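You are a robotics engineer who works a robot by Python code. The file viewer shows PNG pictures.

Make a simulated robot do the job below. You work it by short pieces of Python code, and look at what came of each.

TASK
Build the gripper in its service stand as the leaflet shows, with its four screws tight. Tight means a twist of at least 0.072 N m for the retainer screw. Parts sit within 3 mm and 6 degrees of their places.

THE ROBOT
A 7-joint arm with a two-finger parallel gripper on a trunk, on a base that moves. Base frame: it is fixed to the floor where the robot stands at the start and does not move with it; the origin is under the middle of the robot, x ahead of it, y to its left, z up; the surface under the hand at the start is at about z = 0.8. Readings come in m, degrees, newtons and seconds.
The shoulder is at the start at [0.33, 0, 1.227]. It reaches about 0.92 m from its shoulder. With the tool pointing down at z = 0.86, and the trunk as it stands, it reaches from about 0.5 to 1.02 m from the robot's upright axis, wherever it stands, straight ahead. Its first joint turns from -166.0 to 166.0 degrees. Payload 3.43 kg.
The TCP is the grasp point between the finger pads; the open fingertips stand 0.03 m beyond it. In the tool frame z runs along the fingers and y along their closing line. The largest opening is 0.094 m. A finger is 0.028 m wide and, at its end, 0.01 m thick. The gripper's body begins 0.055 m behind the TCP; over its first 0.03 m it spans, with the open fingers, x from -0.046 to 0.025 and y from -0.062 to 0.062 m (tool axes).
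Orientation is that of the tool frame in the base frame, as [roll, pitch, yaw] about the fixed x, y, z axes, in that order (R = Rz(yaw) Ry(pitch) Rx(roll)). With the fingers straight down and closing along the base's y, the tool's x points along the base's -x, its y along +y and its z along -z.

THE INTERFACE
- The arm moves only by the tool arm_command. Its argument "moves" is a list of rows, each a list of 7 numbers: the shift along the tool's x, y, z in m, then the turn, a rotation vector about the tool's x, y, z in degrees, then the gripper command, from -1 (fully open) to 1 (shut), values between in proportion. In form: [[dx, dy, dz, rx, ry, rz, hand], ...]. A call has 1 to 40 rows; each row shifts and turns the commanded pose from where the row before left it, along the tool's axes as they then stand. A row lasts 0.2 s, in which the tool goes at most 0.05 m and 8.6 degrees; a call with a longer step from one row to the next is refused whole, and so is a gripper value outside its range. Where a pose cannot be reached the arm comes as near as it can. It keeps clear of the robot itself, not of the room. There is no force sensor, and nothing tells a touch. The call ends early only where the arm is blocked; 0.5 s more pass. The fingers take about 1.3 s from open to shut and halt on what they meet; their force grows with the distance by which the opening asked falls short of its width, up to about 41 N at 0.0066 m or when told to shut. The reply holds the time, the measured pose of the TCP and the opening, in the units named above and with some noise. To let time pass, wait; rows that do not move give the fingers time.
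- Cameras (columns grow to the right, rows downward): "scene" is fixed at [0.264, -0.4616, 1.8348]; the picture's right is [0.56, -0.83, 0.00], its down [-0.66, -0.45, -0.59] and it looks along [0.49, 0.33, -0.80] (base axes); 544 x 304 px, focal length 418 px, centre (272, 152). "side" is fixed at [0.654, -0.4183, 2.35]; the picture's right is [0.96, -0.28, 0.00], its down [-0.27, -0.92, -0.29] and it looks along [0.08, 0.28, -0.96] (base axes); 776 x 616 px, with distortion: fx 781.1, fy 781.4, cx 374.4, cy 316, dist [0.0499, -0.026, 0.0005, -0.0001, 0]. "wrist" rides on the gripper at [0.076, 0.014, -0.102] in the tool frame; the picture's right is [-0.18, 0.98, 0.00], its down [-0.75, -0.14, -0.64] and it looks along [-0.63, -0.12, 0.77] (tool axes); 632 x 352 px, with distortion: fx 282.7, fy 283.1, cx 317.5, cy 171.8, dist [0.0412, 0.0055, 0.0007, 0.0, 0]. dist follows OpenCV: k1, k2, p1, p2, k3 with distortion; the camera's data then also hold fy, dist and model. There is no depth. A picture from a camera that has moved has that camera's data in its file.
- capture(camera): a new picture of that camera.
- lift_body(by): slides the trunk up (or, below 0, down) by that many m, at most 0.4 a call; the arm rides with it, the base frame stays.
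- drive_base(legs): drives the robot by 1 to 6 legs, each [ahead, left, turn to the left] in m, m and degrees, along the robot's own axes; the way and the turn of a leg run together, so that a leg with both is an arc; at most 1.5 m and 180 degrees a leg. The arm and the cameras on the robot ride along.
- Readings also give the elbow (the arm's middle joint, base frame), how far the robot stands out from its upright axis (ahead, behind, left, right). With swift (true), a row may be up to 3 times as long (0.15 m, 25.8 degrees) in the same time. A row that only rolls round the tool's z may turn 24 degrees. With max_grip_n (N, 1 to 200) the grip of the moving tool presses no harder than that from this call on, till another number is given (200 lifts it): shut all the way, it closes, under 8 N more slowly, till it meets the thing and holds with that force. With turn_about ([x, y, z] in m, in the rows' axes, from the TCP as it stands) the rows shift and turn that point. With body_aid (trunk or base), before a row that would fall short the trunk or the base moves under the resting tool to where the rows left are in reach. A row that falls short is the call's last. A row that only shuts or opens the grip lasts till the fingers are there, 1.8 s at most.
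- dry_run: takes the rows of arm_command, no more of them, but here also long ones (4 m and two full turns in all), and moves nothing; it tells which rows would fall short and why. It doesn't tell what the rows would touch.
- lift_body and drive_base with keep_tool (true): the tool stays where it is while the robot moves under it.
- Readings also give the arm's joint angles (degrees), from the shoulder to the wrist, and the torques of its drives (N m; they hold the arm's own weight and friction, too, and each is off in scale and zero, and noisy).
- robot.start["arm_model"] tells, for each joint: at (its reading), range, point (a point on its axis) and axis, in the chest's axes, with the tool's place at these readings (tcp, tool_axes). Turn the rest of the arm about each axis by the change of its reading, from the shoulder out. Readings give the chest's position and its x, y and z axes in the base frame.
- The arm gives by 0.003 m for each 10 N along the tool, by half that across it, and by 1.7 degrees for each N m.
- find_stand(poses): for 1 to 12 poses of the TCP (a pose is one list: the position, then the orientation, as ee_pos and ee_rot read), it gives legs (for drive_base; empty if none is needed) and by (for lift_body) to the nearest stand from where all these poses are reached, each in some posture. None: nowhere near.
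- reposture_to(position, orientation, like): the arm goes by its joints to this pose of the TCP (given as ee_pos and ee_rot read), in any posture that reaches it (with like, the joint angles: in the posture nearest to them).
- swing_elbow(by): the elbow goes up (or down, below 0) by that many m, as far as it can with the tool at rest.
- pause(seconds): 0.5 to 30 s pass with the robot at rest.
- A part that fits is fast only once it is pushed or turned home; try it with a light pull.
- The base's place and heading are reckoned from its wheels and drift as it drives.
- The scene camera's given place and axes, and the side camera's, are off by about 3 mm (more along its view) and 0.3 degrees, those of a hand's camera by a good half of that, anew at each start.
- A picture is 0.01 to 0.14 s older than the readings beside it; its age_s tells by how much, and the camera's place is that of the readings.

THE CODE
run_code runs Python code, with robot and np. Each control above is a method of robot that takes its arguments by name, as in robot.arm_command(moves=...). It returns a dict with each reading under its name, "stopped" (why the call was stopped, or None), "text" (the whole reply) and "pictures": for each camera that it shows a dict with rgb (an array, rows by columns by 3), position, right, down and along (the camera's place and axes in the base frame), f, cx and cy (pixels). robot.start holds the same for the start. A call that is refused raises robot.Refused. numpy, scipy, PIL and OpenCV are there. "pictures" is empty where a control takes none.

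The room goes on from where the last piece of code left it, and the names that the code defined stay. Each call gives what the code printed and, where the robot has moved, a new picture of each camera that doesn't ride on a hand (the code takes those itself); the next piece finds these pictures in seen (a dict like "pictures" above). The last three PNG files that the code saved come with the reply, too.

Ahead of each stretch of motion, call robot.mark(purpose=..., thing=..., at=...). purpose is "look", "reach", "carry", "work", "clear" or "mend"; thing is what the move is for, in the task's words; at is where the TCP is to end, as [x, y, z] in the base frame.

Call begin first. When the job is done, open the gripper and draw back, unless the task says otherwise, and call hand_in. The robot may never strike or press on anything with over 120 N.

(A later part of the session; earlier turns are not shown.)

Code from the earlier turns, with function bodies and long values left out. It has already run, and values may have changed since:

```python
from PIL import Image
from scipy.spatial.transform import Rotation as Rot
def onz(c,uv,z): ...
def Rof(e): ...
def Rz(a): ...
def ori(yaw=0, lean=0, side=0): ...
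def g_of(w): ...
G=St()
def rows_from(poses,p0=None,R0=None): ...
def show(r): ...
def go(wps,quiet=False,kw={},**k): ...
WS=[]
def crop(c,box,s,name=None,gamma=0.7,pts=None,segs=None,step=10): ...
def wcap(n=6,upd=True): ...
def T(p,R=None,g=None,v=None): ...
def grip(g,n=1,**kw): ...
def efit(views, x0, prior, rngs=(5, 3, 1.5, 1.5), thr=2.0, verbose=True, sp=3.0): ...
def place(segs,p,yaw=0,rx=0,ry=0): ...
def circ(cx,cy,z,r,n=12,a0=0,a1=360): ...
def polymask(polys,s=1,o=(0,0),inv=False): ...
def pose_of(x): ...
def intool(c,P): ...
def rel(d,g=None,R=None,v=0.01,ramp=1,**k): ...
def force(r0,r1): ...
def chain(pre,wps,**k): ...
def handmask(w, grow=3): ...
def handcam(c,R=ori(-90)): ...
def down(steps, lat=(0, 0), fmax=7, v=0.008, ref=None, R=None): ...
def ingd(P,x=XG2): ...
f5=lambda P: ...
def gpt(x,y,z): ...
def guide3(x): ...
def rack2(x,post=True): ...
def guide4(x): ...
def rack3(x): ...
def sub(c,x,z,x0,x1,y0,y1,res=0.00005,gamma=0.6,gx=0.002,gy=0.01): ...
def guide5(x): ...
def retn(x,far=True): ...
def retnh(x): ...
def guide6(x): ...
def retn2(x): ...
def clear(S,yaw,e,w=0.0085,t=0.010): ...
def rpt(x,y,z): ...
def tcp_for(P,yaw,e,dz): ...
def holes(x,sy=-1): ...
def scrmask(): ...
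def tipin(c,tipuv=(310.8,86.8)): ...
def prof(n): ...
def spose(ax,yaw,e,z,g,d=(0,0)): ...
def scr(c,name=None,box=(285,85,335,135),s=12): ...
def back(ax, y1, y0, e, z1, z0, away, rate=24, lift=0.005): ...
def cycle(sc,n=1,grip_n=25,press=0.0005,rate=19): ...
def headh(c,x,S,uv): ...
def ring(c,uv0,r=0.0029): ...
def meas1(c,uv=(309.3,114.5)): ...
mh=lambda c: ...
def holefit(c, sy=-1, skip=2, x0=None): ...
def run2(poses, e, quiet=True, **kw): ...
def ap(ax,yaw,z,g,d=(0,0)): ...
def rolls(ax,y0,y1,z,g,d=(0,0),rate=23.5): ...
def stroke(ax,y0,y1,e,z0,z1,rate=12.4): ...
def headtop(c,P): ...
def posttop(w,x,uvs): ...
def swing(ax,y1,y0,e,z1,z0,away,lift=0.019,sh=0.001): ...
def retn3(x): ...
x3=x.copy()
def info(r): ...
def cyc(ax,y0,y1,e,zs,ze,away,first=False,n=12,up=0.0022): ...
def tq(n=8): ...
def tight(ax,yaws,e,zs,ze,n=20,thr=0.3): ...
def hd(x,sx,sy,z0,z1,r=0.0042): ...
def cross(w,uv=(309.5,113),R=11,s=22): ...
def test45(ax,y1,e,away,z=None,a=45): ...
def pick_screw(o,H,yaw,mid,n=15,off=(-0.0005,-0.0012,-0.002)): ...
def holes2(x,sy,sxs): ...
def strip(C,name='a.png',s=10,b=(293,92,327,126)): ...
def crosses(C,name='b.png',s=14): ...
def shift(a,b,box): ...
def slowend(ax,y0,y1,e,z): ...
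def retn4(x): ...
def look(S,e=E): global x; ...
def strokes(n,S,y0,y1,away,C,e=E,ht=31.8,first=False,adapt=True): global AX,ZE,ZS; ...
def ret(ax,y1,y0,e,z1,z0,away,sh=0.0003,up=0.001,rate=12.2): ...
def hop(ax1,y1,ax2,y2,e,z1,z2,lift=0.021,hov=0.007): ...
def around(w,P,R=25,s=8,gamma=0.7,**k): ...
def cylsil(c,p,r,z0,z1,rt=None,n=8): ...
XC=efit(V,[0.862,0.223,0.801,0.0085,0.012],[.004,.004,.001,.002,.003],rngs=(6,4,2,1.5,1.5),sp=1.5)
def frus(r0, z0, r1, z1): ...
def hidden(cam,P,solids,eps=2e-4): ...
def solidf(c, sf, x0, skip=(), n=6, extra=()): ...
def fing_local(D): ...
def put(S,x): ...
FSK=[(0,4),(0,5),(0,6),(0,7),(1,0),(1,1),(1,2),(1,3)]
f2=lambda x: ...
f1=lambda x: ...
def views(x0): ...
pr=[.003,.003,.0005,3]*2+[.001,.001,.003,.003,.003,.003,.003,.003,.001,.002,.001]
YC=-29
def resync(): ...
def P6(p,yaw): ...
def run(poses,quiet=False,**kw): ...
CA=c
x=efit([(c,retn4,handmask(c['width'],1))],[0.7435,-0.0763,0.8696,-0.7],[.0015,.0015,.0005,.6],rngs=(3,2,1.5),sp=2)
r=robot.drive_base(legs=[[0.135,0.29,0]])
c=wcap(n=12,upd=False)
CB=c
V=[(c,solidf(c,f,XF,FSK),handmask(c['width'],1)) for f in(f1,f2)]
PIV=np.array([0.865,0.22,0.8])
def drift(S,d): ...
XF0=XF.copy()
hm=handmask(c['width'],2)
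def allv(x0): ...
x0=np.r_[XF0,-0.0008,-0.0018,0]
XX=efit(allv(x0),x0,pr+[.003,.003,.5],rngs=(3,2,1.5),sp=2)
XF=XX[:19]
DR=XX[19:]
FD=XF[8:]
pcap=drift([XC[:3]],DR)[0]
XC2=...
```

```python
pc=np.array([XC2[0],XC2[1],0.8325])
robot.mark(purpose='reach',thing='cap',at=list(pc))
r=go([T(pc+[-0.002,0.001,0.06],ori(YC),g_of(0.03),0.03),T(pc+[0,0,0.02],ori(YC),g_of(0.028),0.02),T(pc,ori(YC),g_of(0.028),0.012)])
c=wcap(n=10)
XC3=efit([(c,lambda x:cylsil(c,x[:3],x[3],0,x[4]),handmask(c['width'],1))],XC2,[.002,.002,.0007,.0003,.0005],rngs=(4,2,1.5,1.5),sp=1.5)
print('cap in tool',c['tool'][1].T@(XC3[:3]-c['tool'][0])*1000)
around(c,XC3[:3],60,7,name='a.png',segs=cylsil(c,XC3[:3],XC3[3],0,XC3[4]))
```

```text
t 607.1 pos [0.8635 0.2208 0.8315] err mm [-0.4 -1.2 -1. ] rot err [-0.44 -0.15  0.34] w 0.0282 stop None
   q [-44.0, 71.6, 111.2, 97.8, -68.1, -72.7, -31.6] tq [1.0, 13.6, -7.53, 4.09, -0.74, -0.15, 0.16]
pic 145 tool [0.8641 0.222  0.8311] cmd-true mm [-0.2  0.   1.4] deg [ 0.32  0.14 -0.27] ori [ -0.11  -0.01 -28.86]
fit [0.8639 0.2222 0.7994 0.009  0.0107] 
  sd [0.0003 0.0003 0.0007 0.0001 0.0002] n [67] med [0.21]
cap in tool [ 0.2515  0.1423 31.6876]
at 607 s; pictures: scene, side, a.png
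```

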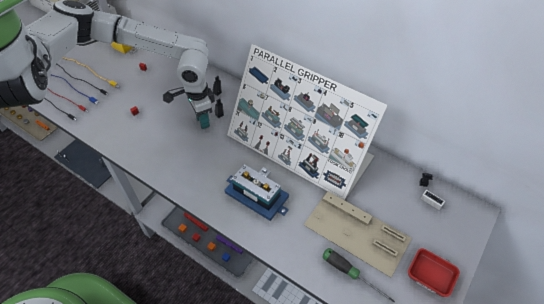

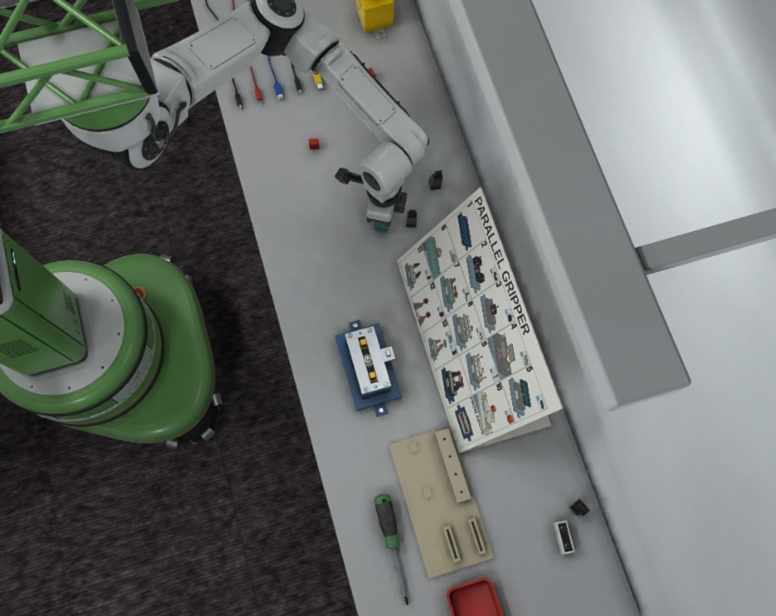

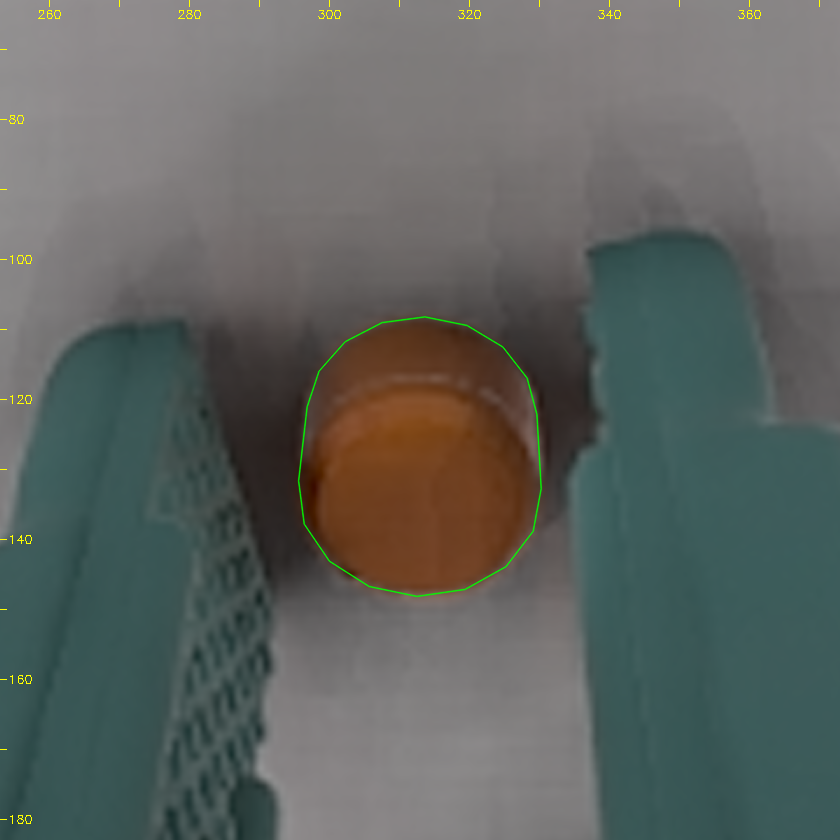

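```python
r=grip(1,max_grip_n=200); CG=wcap(n=10,upd=False)
RT=np.r_[drift([CA['x'][:3]],DR)[0],CA['x'][3]+DR[2]]; RT[2]=0.8696; print(RT)
ps=rpt(0,0,0.0108); p0=G.p.copy(); YS=-60
robot.mark(purpose='carry',thing='cap',at=list(ps+[0,0,0.0235]))
G.off=np.array([0,0,0.0005])
r=go([(p0+[0,0,0.015],None,1,0.012),(p0+[-0.02,-0.005,0.07],None,1,0.03),T([0.775,0.03,0.955],ori(-52),1),T(ps+[0.003,0.015,0.068],ori(YS),1,0.03),T(ps+[0,0,0.0555],ori(YS),1,0.012)])
c=wcap(n=12,upd=False)
x=efit([(c,retn4,handmask(c['width'],1))],RT,[.002,.002,.0005,.6],rngs=(5,3,2,1.5),sp=2)
crop(c,(200,10,430,180),5,'a.png',segs=retn4(x),pts=[x[:3]+[0,0,0.0108]])
```

```text
t 608.1 pos [0.8644 0.2218 0.8311] err mm [ 0.5 -0.2 -1.4] rot err [-0.44 -0.15  0.34] w 0.0164 stop None
   q [-44.0, 71.5, 111.2, 97.7, -68.1, -72.7, -31.5] tq [1.3, 13.11, -7.23, 4.39, -0.83, -0.22, 0.19]
pic 146 tool [0.8645 0.2235 0.8313] cmd-true mm [-0.7 -1.5  1.2] deg [ 0.31  0.13 -0.28] ori [ -0.1   -0.   -28.86]
[ 0.7419 -0.0772  0.8696 -0.7975]
t 611.7 pos [ 0.7439 -0.0781  0.9361] err mm [ 2.  -0.9 -0.3] rot err [-0.19 -0.18  0.07] w 0.0164 stop None
   q [2.0, 75.6, 97.1, 95.1, -75.0, -84.5, -38.5] tq [1.08, 14.31, -8.72, 3.55, -0.81, -0.2, 0.19]
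pic 147 tool [ 0.7442 -0.0769  0.9365] cmd-true mm [-2.3 -0.3 -0.1] deg [ 0.18  0.22 -0.05] ori [  0.17   0.   -60.22]
fit [ 0.7432 -0.0781  0.8691 -0.7926] 
  sd [0.     0.0001 0.0001 0.0515] n [221] med [0.08]
at 612 s; pictures: scene, side, a.png
```

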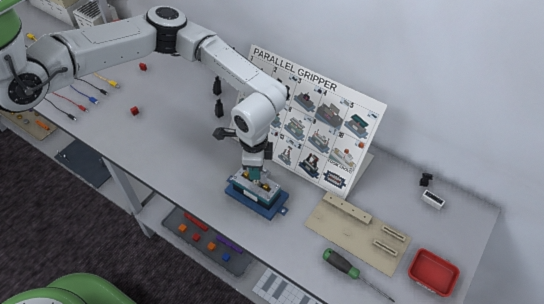

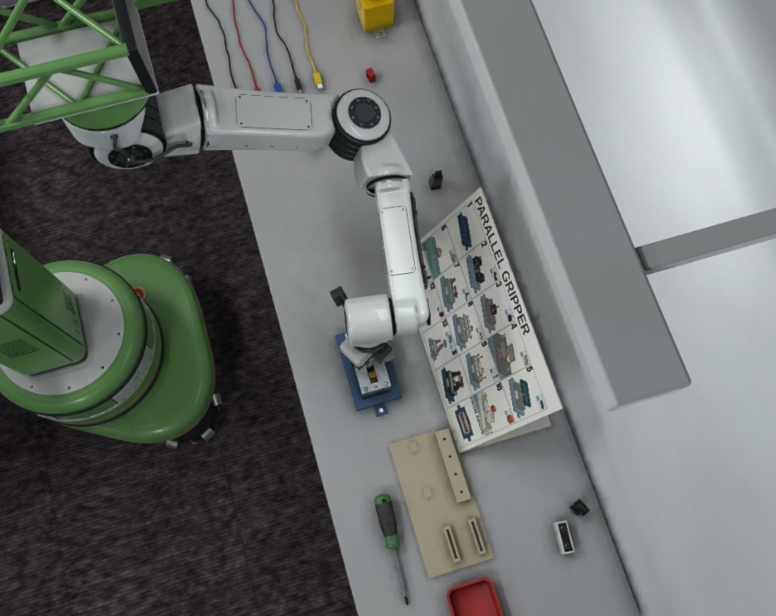

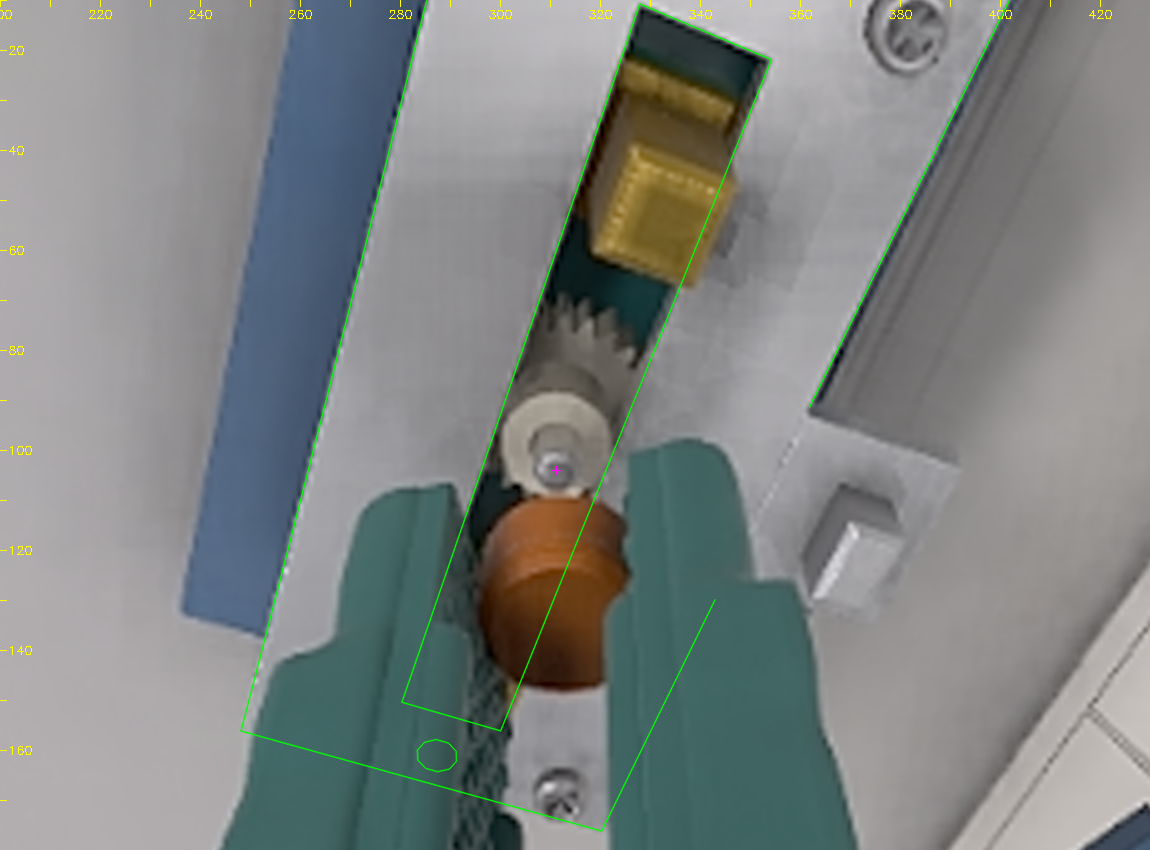

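```python
print('post',posttop(c,x,[(326.5,39),(347.5,46),(338.5,67),(318,60)]), 'pic143',)
sh=onz(c,[(310.7,103.6)],x[2]+0.0107)[0]; print('shaft',sh,ingd(sh,x)*1000)
h=handcam(c); mk=polymask([[(296,107),(325,107),(321,150),(300,150),(295,135)]])
XH=efit([(h,lambda x:cylsil(h,[x[0],x[1],-0.0314],0.009,0,x[2]),mk)],[0,0,0.0107],[.002,.0003,.0002],rngs=(3,1.5,1.5),sp=1.5)
capb=c['tool'][0]+c['tool'][1]@ori(-90).T@[XH[0],XH[1],-0.0314]; print('cap bottom',capb,'d mm',(sh-capb)*1000)
crop(h,(280,85,345,160),11,'a.png',segs=cylsil(h,[XH[0],XH[1],-0.0314],0.009,0,XH[2]))
w=CA; crop(w,(200,20,460,200),5,'b.png',segs=retn4(w['x']))
```

```text
post [[-5.1 38.5]
 [ 6.5 39.1]
 [ 6.3 27.6]
 [-5.6 27.2]] pic143
shaft [ 0.7428 -0.078   0.8798] [-0.3851  0.0586 10.7   ]
fit [-0.0002  0.0001  0.0106] 
  sd [0.0001 0.0001 0.0001] n [48] med [0.19]
cap bottom [ 0.7441 -0.0769  0.9051] d mm [ -1.2496  -1.1219 -25.3596]
at 612 s; pictures: a.png, b.png
```

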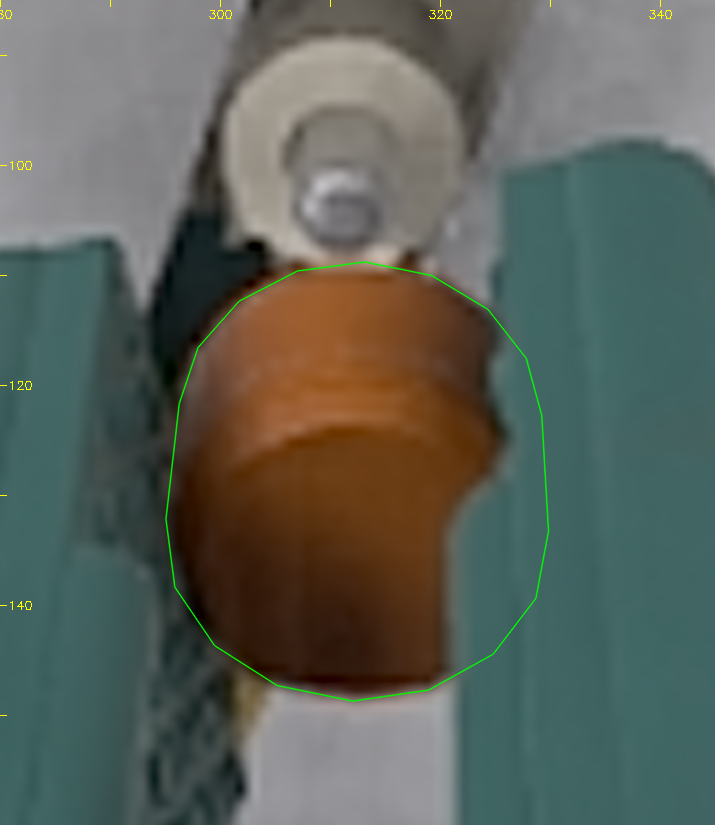

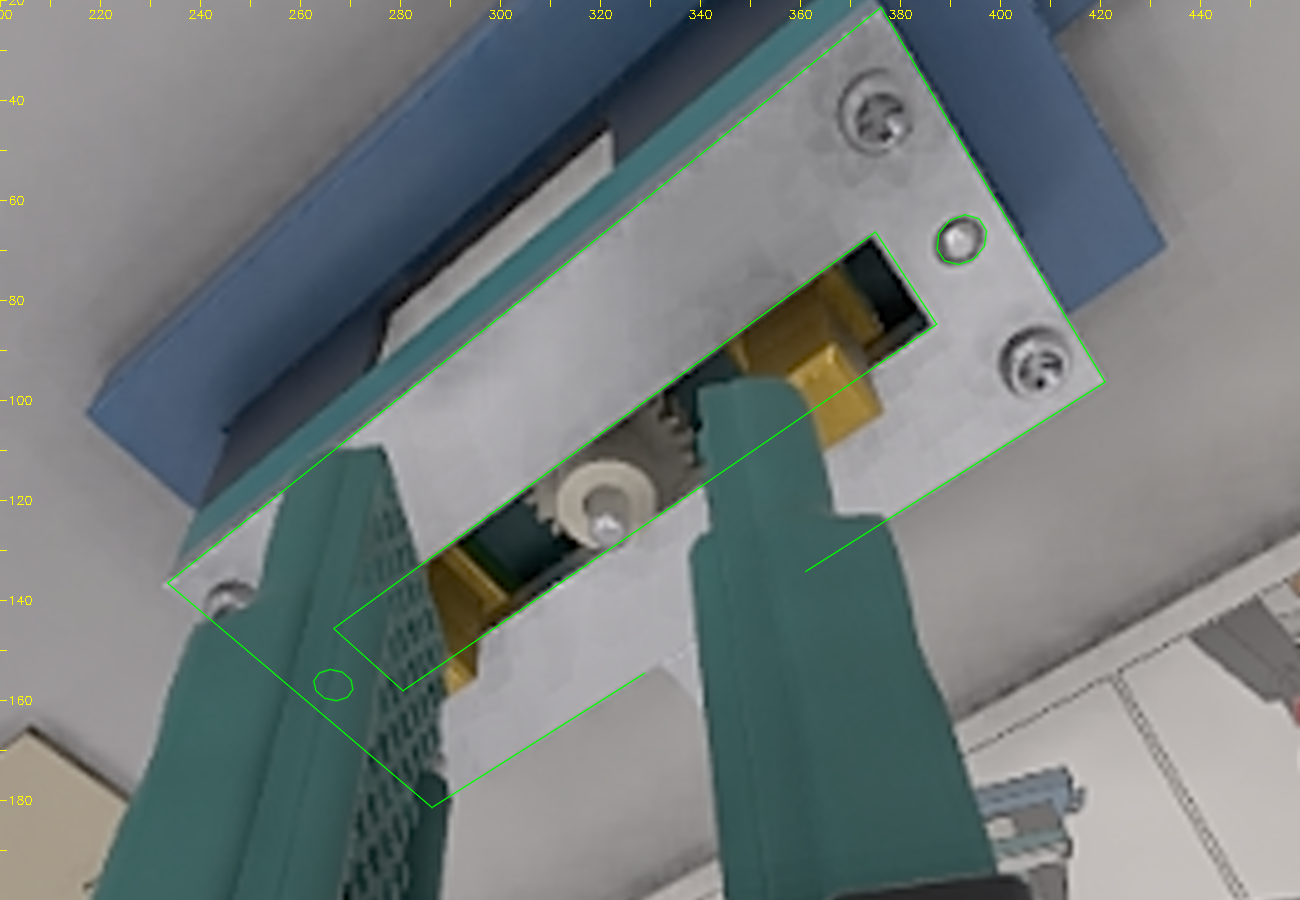

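```python
rA=G.last
F=down([0.0245,0.005],lat=(-0.0012,-0.0011),fmax=5,v=0.008)
c=wcap(n=10,upd=False); x=efit([(c,retn4,handmask(c['width'],1))],x,[.002,.002,.0005,.6],rngs=(3,2,1.5),sp=2)
print('cap bottom in ret',ingd(c['tool'][0]+c['tool'][1]@ori(-90).T@[XH[0],XH[1],-0.0314],x)*1000)
crop(c,(250,60,380,170),7,'a.png')
```

```text
down 24.5 mm  F [ 0.6 -0.1  0.3] lag mm [-0.7  0.3 -1.9] w 0.0164 None
down 29.5 mm  F [-0.4 -0.1 -0.4] lag mm [-0.5 -1.3 -0.4] w 0.0164 None
pic 148 tool [ 0.7422 -0.0793  0.9067] cmd-true mm [-1.5  1.   0.2] deg [ 0.23  0.22 -0.1 ] ori [  0.13  -0.02 -60.17]
fit [ 0.743  -0.0783  0.8693 -0.7225] 
  sd [0.     0.     0.0001 0.0457] n [249] med [0.13]
cap bottom in ret [-0.9075 -0.9773  5.9904]
at 614 s; pictures: scene, side, a.png
```

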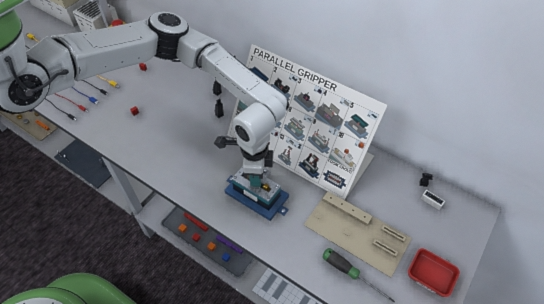

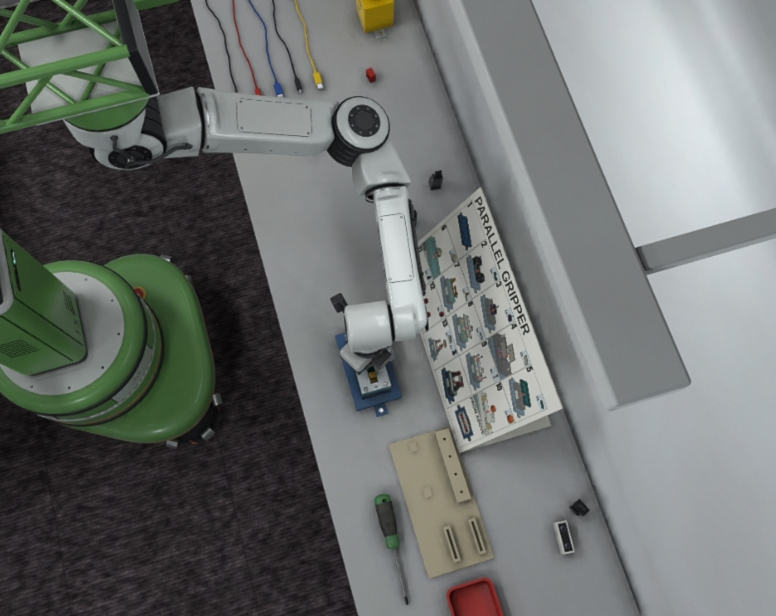

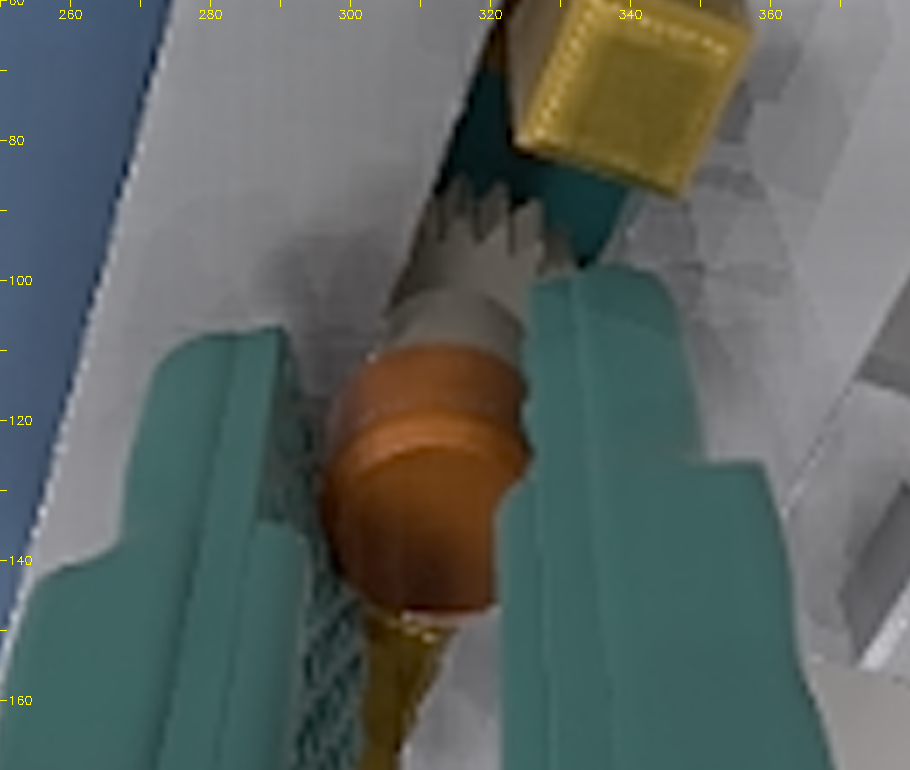

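```python
robot.mark(purpose='work',thing='cap',at=list(rpt(0,0,0.034)))
F=down([0.004,0.003,0.002],lat=(0.0003,0.0005),fmax=11,v=0.004,ref=G.last)
c=wcap(n=10,upd=False); x=efit([(c,retn4,handmask(c['width'],1))],x,[.002,.002,.0005,.6],rngs=(3,2,1.5),sp=2)
print('cap bottom in ret',ingd(c['tool'][0]+c['tool'][1]@ori(-90).T@[XH[0],XH[1],-0.0314],x)*1000)
crop(c,(250,60,380,170),7,'a.png')
```

```text
down 4.0 mm  F [-0.  -0.6  2. ] lag mm [0.  0.2 2.3] w 0.0164 None
down 7.0 mm  F [-0.5  1.5 11.3] lag mm [0.1 0.4 5.2] w 0.0164 None
pic 149 tool [ 0.7429 -0.0786  0.9048] cmd-true mm [-1.9  0.8 -4.9] deg [ 0.23  0.14 -0.02] ori [  0.08   0.05 -60.26]
fit [ 0.743  -0.0786  0.8699 -0.8069] 
  sd [0.     0.     0.0001 0.0437] n [256] med [0.15]
cap bottom in ret [-0.2844  0.      3.496 ]
at 615 s; pictures: scene, side, a.png
```

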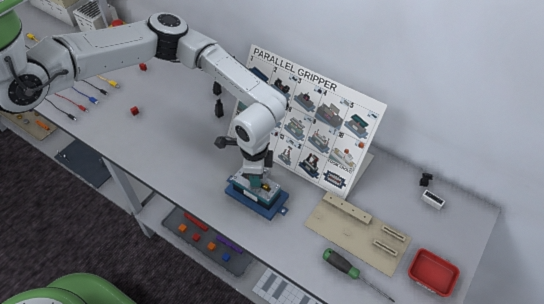

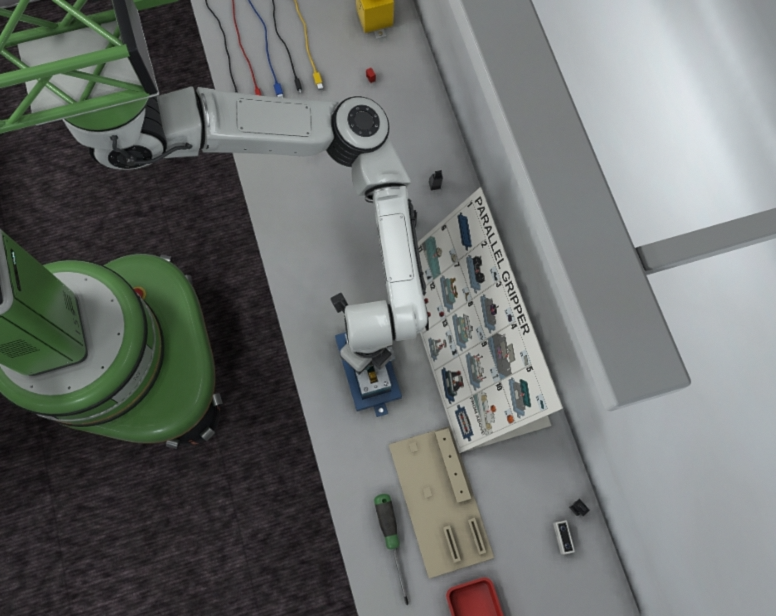

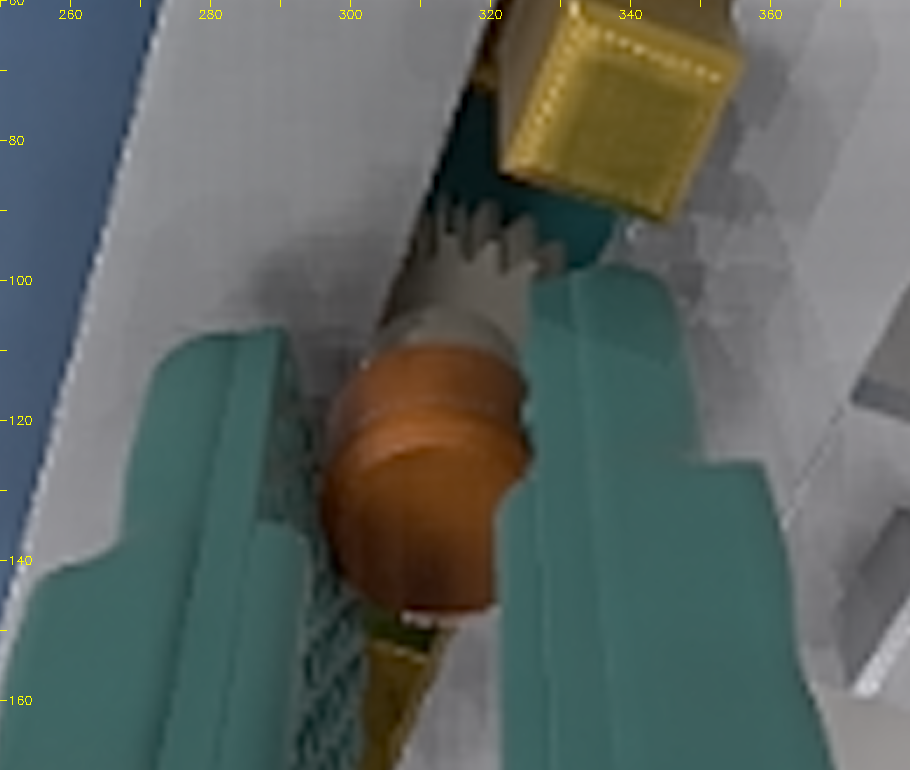

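```python
w=WS[147]; x147=np.array([0.7432,-0.0781,0.8691,-0.7926])
V=[(w,lambda y:place(circ(y[0],y[1],y[2],y[3],16),x147[:3],x147[3]),polymask([[(295,85),(330,85),(330,106),(295,106)]])),(CA,lambda y:place(circ(y[0],y[1],y[2],y[3],16),CA['x'][:3],CA['x'][3]),handmask(0.032,1)),
   (WS[90],lambda y:place(circ(y[0],y[1],y[2],y[3],16),[0.7433,-0.0762,0.8687],-0.4884),None),(WS[84],lambda y:place(circ(y[0],y[1],y[2],y[3],16),x3[:3],x3[3]),None)]
HB=efit(V,[0,0,0.003,0.0066],[.0005,.0005,.002,.001],rngs=(2.5,1.5,1.2),sp=1.5)
Image.fromarray(np.hstack([around(w_,f(HB)[0,0]-[0.0065,0,0],20,10,segs=f(HB)) for w_,f,m in V])).save('a.png')
print(G.log[-1][3]['joint torques'])
```

```text
fit [ 0.0001 -0.0001  0.0045  0.0071] 
  sd [0.0001 0.     0.0001 0.    ] n [24, 28, 32, 44] med [0.34, 0.54, 0.36, 0.18]
[1.35, 11.58, -5.23, 1.7, -0.1, 0.02, 0.02]
at 615 s; pictures: a.png
```

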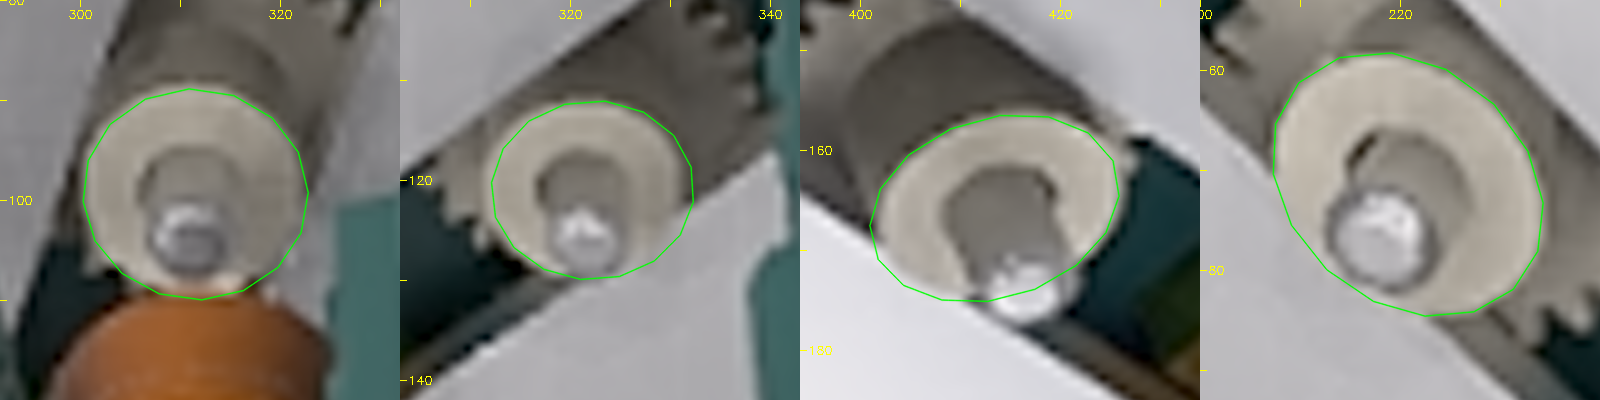

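```python
rB=G.log[-3][3]
r=rel([0,0,0.0072],v=0.004,quiet=True); print(force(rB,r),np.round((np.array(r['ee_pos'])-G.p)*1000,1),r['joint torques'],rB['joint torques'])
c=wcap(n=12,upd=False); x=efit([(c,retn4,handmask(c['width'],1))],x,[.002,.002,.001,.6],rngs=(3,2,1.5),sp=2)
print('cap bottom in ret',ingd(c['tool'][0]+c['tool'][1]@ori(-90).T@[XH[0],XH[1],-0.0314],x)*1000)
Image.fromarray(np.hstack([crop(w,(220,60,380,170),5) for w in(WS[149],c)])).save('a.png')
```

```text
[ 0.3 -1.2 -5.6] [ 0.8 -0.8 -2.7] [0.09, 15.86, -10.64, 4.45, -1.11, -0.34, 0.14] [0.8, 14.43, -8.92, 3.46, -0.8, -0.2, 0.22]
pic 150 tool [ 0.7426 -0.0781  0.9048] cmd-true mm [-1.6  0.3  2.3] deg [ 0.23  0.14 -0.04] ori [  0.08   0.05 -60.23]
fit [ 0.7427 -0.078   0.8691 -0.7583] 
  sd [0.     0.     0.0001 0.0444] n [253] med [0.15]
cap bottom in ret [-0.2439 -0.0548  4.2561]
at 616 s; pictures: scene, side, a.png
```

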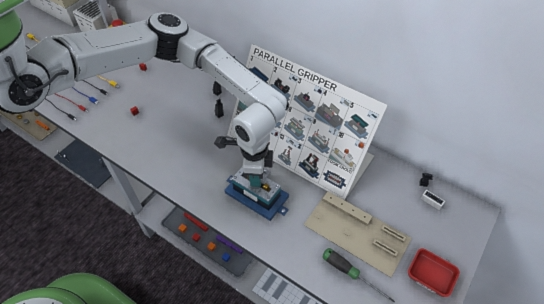

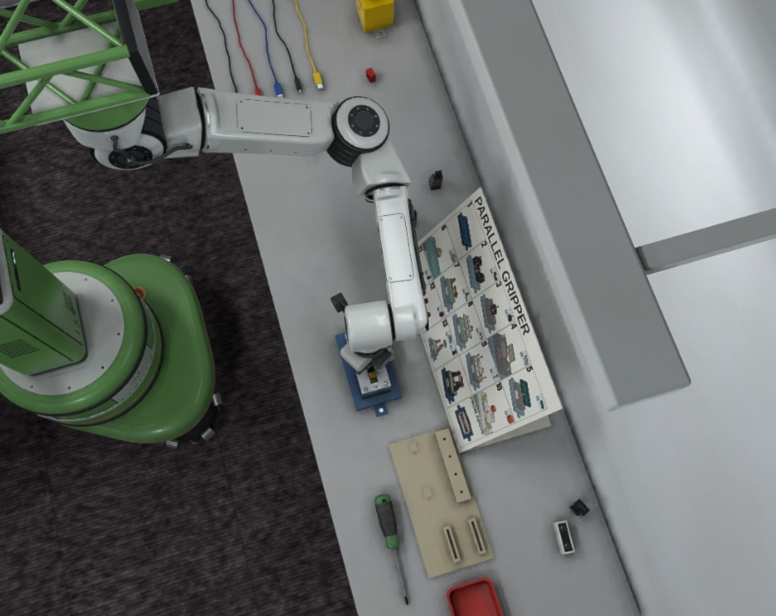

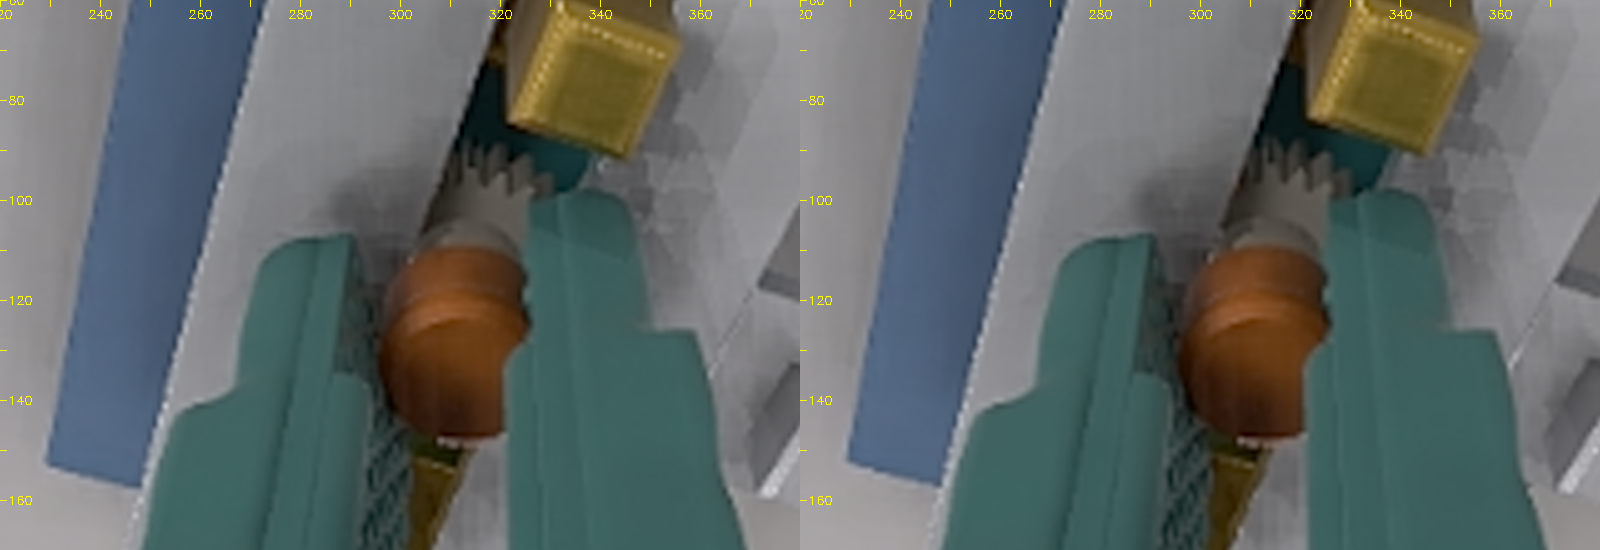

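```python
RT=np.array([0.7429,-0.0783,0.8695,-0.78])
def dpose(x4): return np.r_[drift([x4[:3]],DR)[0],x4[3]+DR[2]]
F1=dpose(XF[:4]); F2=dpose(XF[4:8]); print(F1,F2)
print('wall',onz(CB,[(450,199),(625,119)],0.8))
pg=F1[:3]+Rz(F1[3])@[0,-0.004,0]; pg[2]=0.8625; YG=F1[3]+90
robot.mark(purpose='reach',thing='finger',at=list(pg))
p0=G.p-[0,0,0.002]; G.off=np.array([-0.0005,0,0.0005])
pre=[(p0,G.R.copy(),1),(p0,G.R.copy(),g_of(0.023))]
go_=g_of(0.036)
wps=[(p0+[0,0,0.018],None,g_of(0.023),0.012),(p0+[0.003,0.01,0.05],None,g_of(0.025),0.025),T([0.80,0.10,0.975],ori(10),go_),T(pg+[-0.045,-0.005,0.105],ori(YG-10),go_),T(pg+[-0.002,0,0.075],ori(YG),go_,0.025),T(pg+[0,0,0.03],ori(YG),go_,0.02),T(pg,ori(YG),go_,0.014)]
ps=chain(pre,wps,w=8.2); print(len(ps)); print(robot.dry_run(moves=rows_from(ps))['text'])
```

```text
[  0.9208   0.2011   0.801  -19.4835] [ 0.9961  0.2702  0.8007 -5.328 ]
wall [[1.0973 0.2416 0.8   ]
 [1.0931 0.4098 0.8   ]]
29
every row is in reach
at 616 s; pictures: scene, side
```

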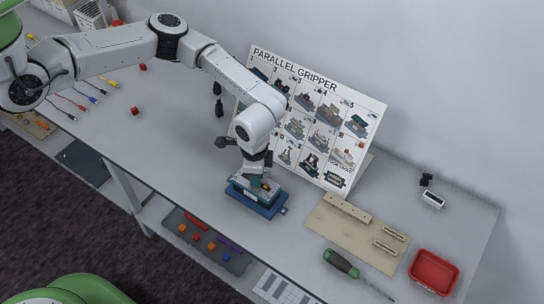

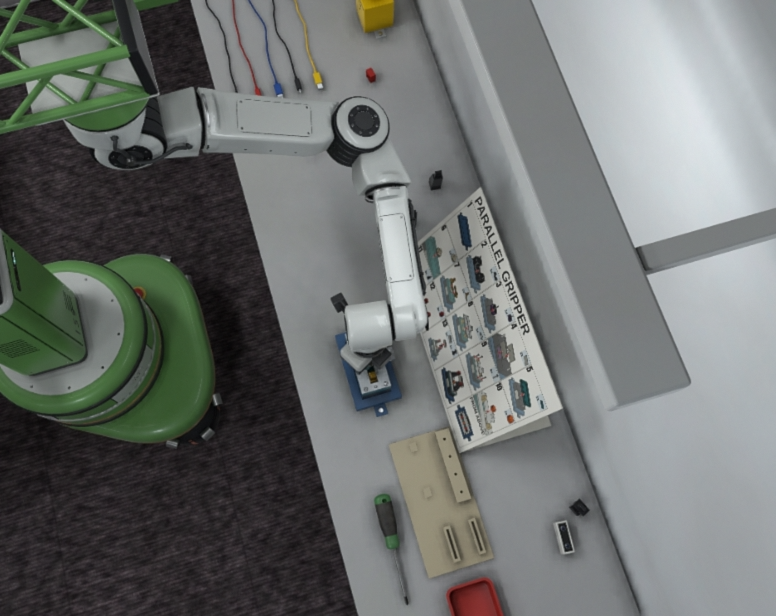

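```python
r=run(ps)
c=wcap(n=12)
ff=lambda x:put(fing_local(FD),x)
g=solidf(c,ff,F1,FSK); hm=handmask(c['width'],2)
F1b=efit([(c,g,hm)],F1,[.002,.002,.0007,1],rngs=(4,2,1.5),sp=2)
I=intool(c,pose_of(F1b)); print('in tool',I[0]*1000,Rot.from_matrix(I[1]).as_euler('xyz',degrees=True))
crop(c,(230,40,410,230),5,'a.png',gamma=0.55,segs=g(F1b))
```

```text
t 622.5 pos [0.9174 0.1969 0.8616] err mm [-1.6 -0.5 -1.4] rot err [-0.23 -0.18  0.26] w 0.0356 stop None
   q [-39.5, 64.8, 96.2, 89.7, -64.5, -84.4, -123.2] tq [0.96, 13.51, -8.07, 4.88, -0.78, -0.17, 0.1]
pic 151 tool [0.9177 0.1976 0.8616] cmd-true mm [ 1.3 -0.2  1.4] deg [ 0.08  0.14 -0.15] ori [ 0.21 -0.14 70.39]
fit [  0.9207   0.2019   0.7999 -20.6146] 
  sd [0.0001 0.0001 0.0002 0.2281] n [171] med [0.28]
in tool [-4.8332 -1.5262 61.7095] [179.7783   0.0897 -88.992 ]
at 623 s; pictures: scene, side, a.png
```

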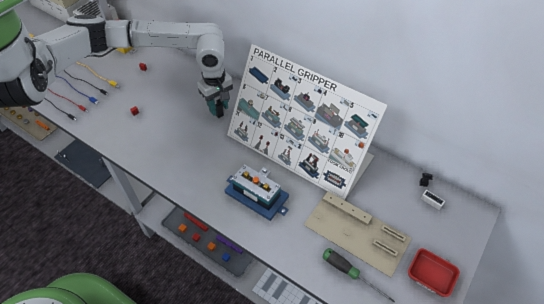

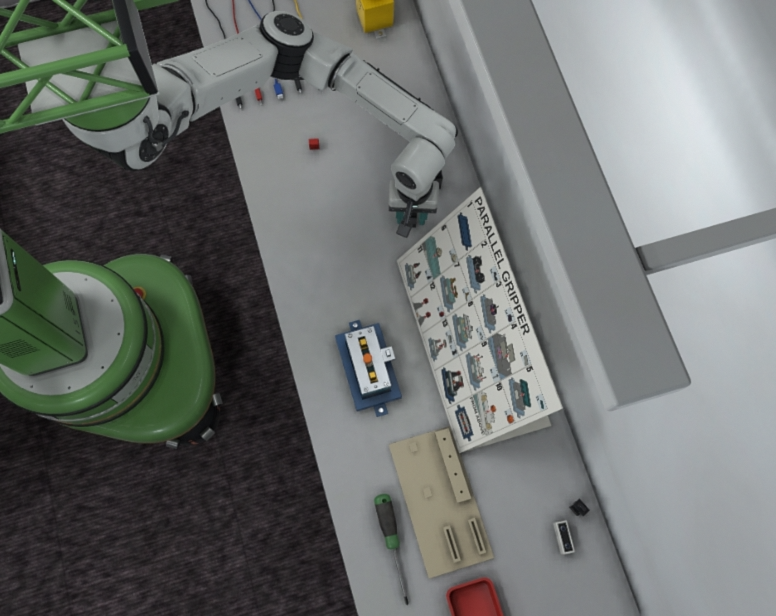

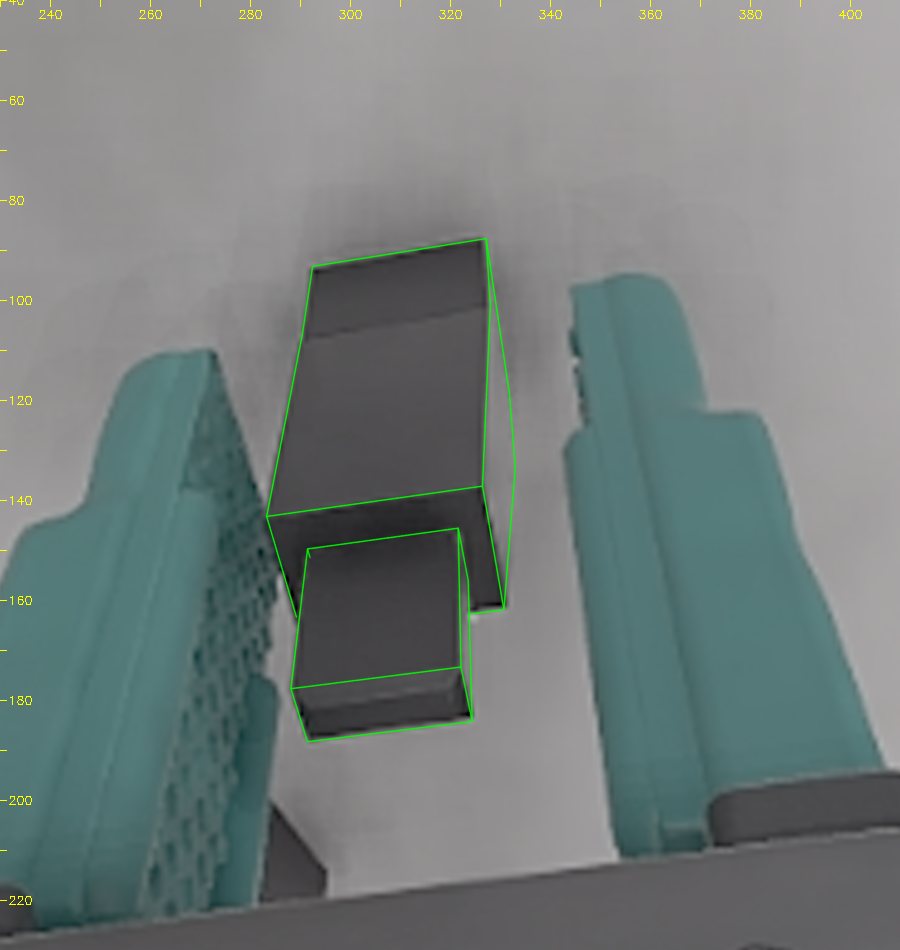

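```python
pg=F1b[:3]+Rz(F1b[3])@[0,-0.0045,0]; pg[2]=c['tool'][0][2]
w=T(pg,ori(F1b[3]+90)); r=run([(w[0],w[1],G.g),(w[0],w[1],1)],max_grip_n=200)
def inhand(c,model,x0,prior=[.001,.001,.0005,1,1,1],skip=(),mask=None,rngs=(3,2,1.5)):
    h=handcam(c); g=solidf(h,model,x0,skip); m=handmask(c['width'],1) if mask is None else mask
    xx=efit([(h,g,m)],x0,prior,rngs=rngs,sp=2); return xx,h,g
def held(c,xx):
    p,R=pose_of(xx); Q=c['tool'][1]@ori(-90).T; return c['tool'][0]+Q@p,Q@R
def place_tool(xx,P):
    # tool pose that puts the held part (pose xx in the hand's frame) at P
    p,R=pose_of(xx); Q=P[1]@R.T; return P[0]-Q@p,Q@ori(-90)
IH=np.array([0,-0.0045,-0.0617,180,0,0.]); p0=G.p.copy()
PT=(rpt(0,-0.033,0.0145+0.025),Rz(RT[3]+180)); p,R=place_tool(IH,PT)
robot.mark(purpose='carry',thing='finger',at=list(p-[0,0,0.039]))
G.off=np.array([-0.001,0.0003,0.0005]); G.Roff=np.eye(3)
wps=[(p0+[0,0,0.012],None,1,0.01),(p0+[-0.012,0.002,0.06],None,1,0.025),T([0.835,0.165,0.975],ori(35),1),T([0.765,0.0,0.99],ori(-45),1),T(p+[0,0.008,0.012],R,1,0.025),T(p,R,1,0.01)]
r=go(wps,w=8.2)
c=wcap(n=12,upd=False)
x=efit([(c,retn4,handmask(c['width'],1))],RT,[.002,.002,.0005,.6],rngs=(4,3,2,1.5),sp=2)
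IH1,h,g=inhand(c,ff,IH,skip=FSK)
a=crop(c,(220,0,420,200),5,gamma=0.55,segs=retn4(x)); b=crop(h,(220,0,420,200),5,gamma=0.55,segs=g(IH1)); Image.fromarray(np.hstack([a,b])).save('a.png')
```

```text
t 623.4 pos [0.9209 0.1967 0.8628] err mm [ 0.5 -0.7 -0.2] rot err [-0.27 -0.07  0.27] w 0.0229 stop None
   q [-39.6, 64.8, 96.0, 89.3, -64.9, -84.1, -121.8] tq [0.51, 13.71, -7.78, 4.78, -0.79, -0.19, 0.09]
t 629.4 pos [ 0.7417 -0.1073  0.9714] err mm [ 0.2 -0.8  0.2] rot err [-0.5   0.01 -0.12] w 0.0229 stop None
   q [6.3, 80.0, 95.6, 92.2, -79.8, -84.4, -8.5] tq [1.12, 15.6, -9.2, 2.35, -0.91, -0.29, 0.19]
pic 152 tool [ 0.7425 -0.1065  0.9719] cmd-true mm [-1.   0.  -0.7] deg [0.52 0.06 0.1 ] ori [ -0.36  -0.46 -90.88]
fit [ 0.7429 -0.081   0.8697 -0.8372] 
  sd [0.     0.0002 0.0002 0.0727] n [167] med [0.09]
fit [  0.0003  -0.0043  -0.0622 180.2045   0.3337   0.1613] 
  sd [0.0001 0.0001 0.0003 0.3904 0.117  0.0741] n [86] med [0.16]
at 629 s; pictures: scene, side, a.png
```

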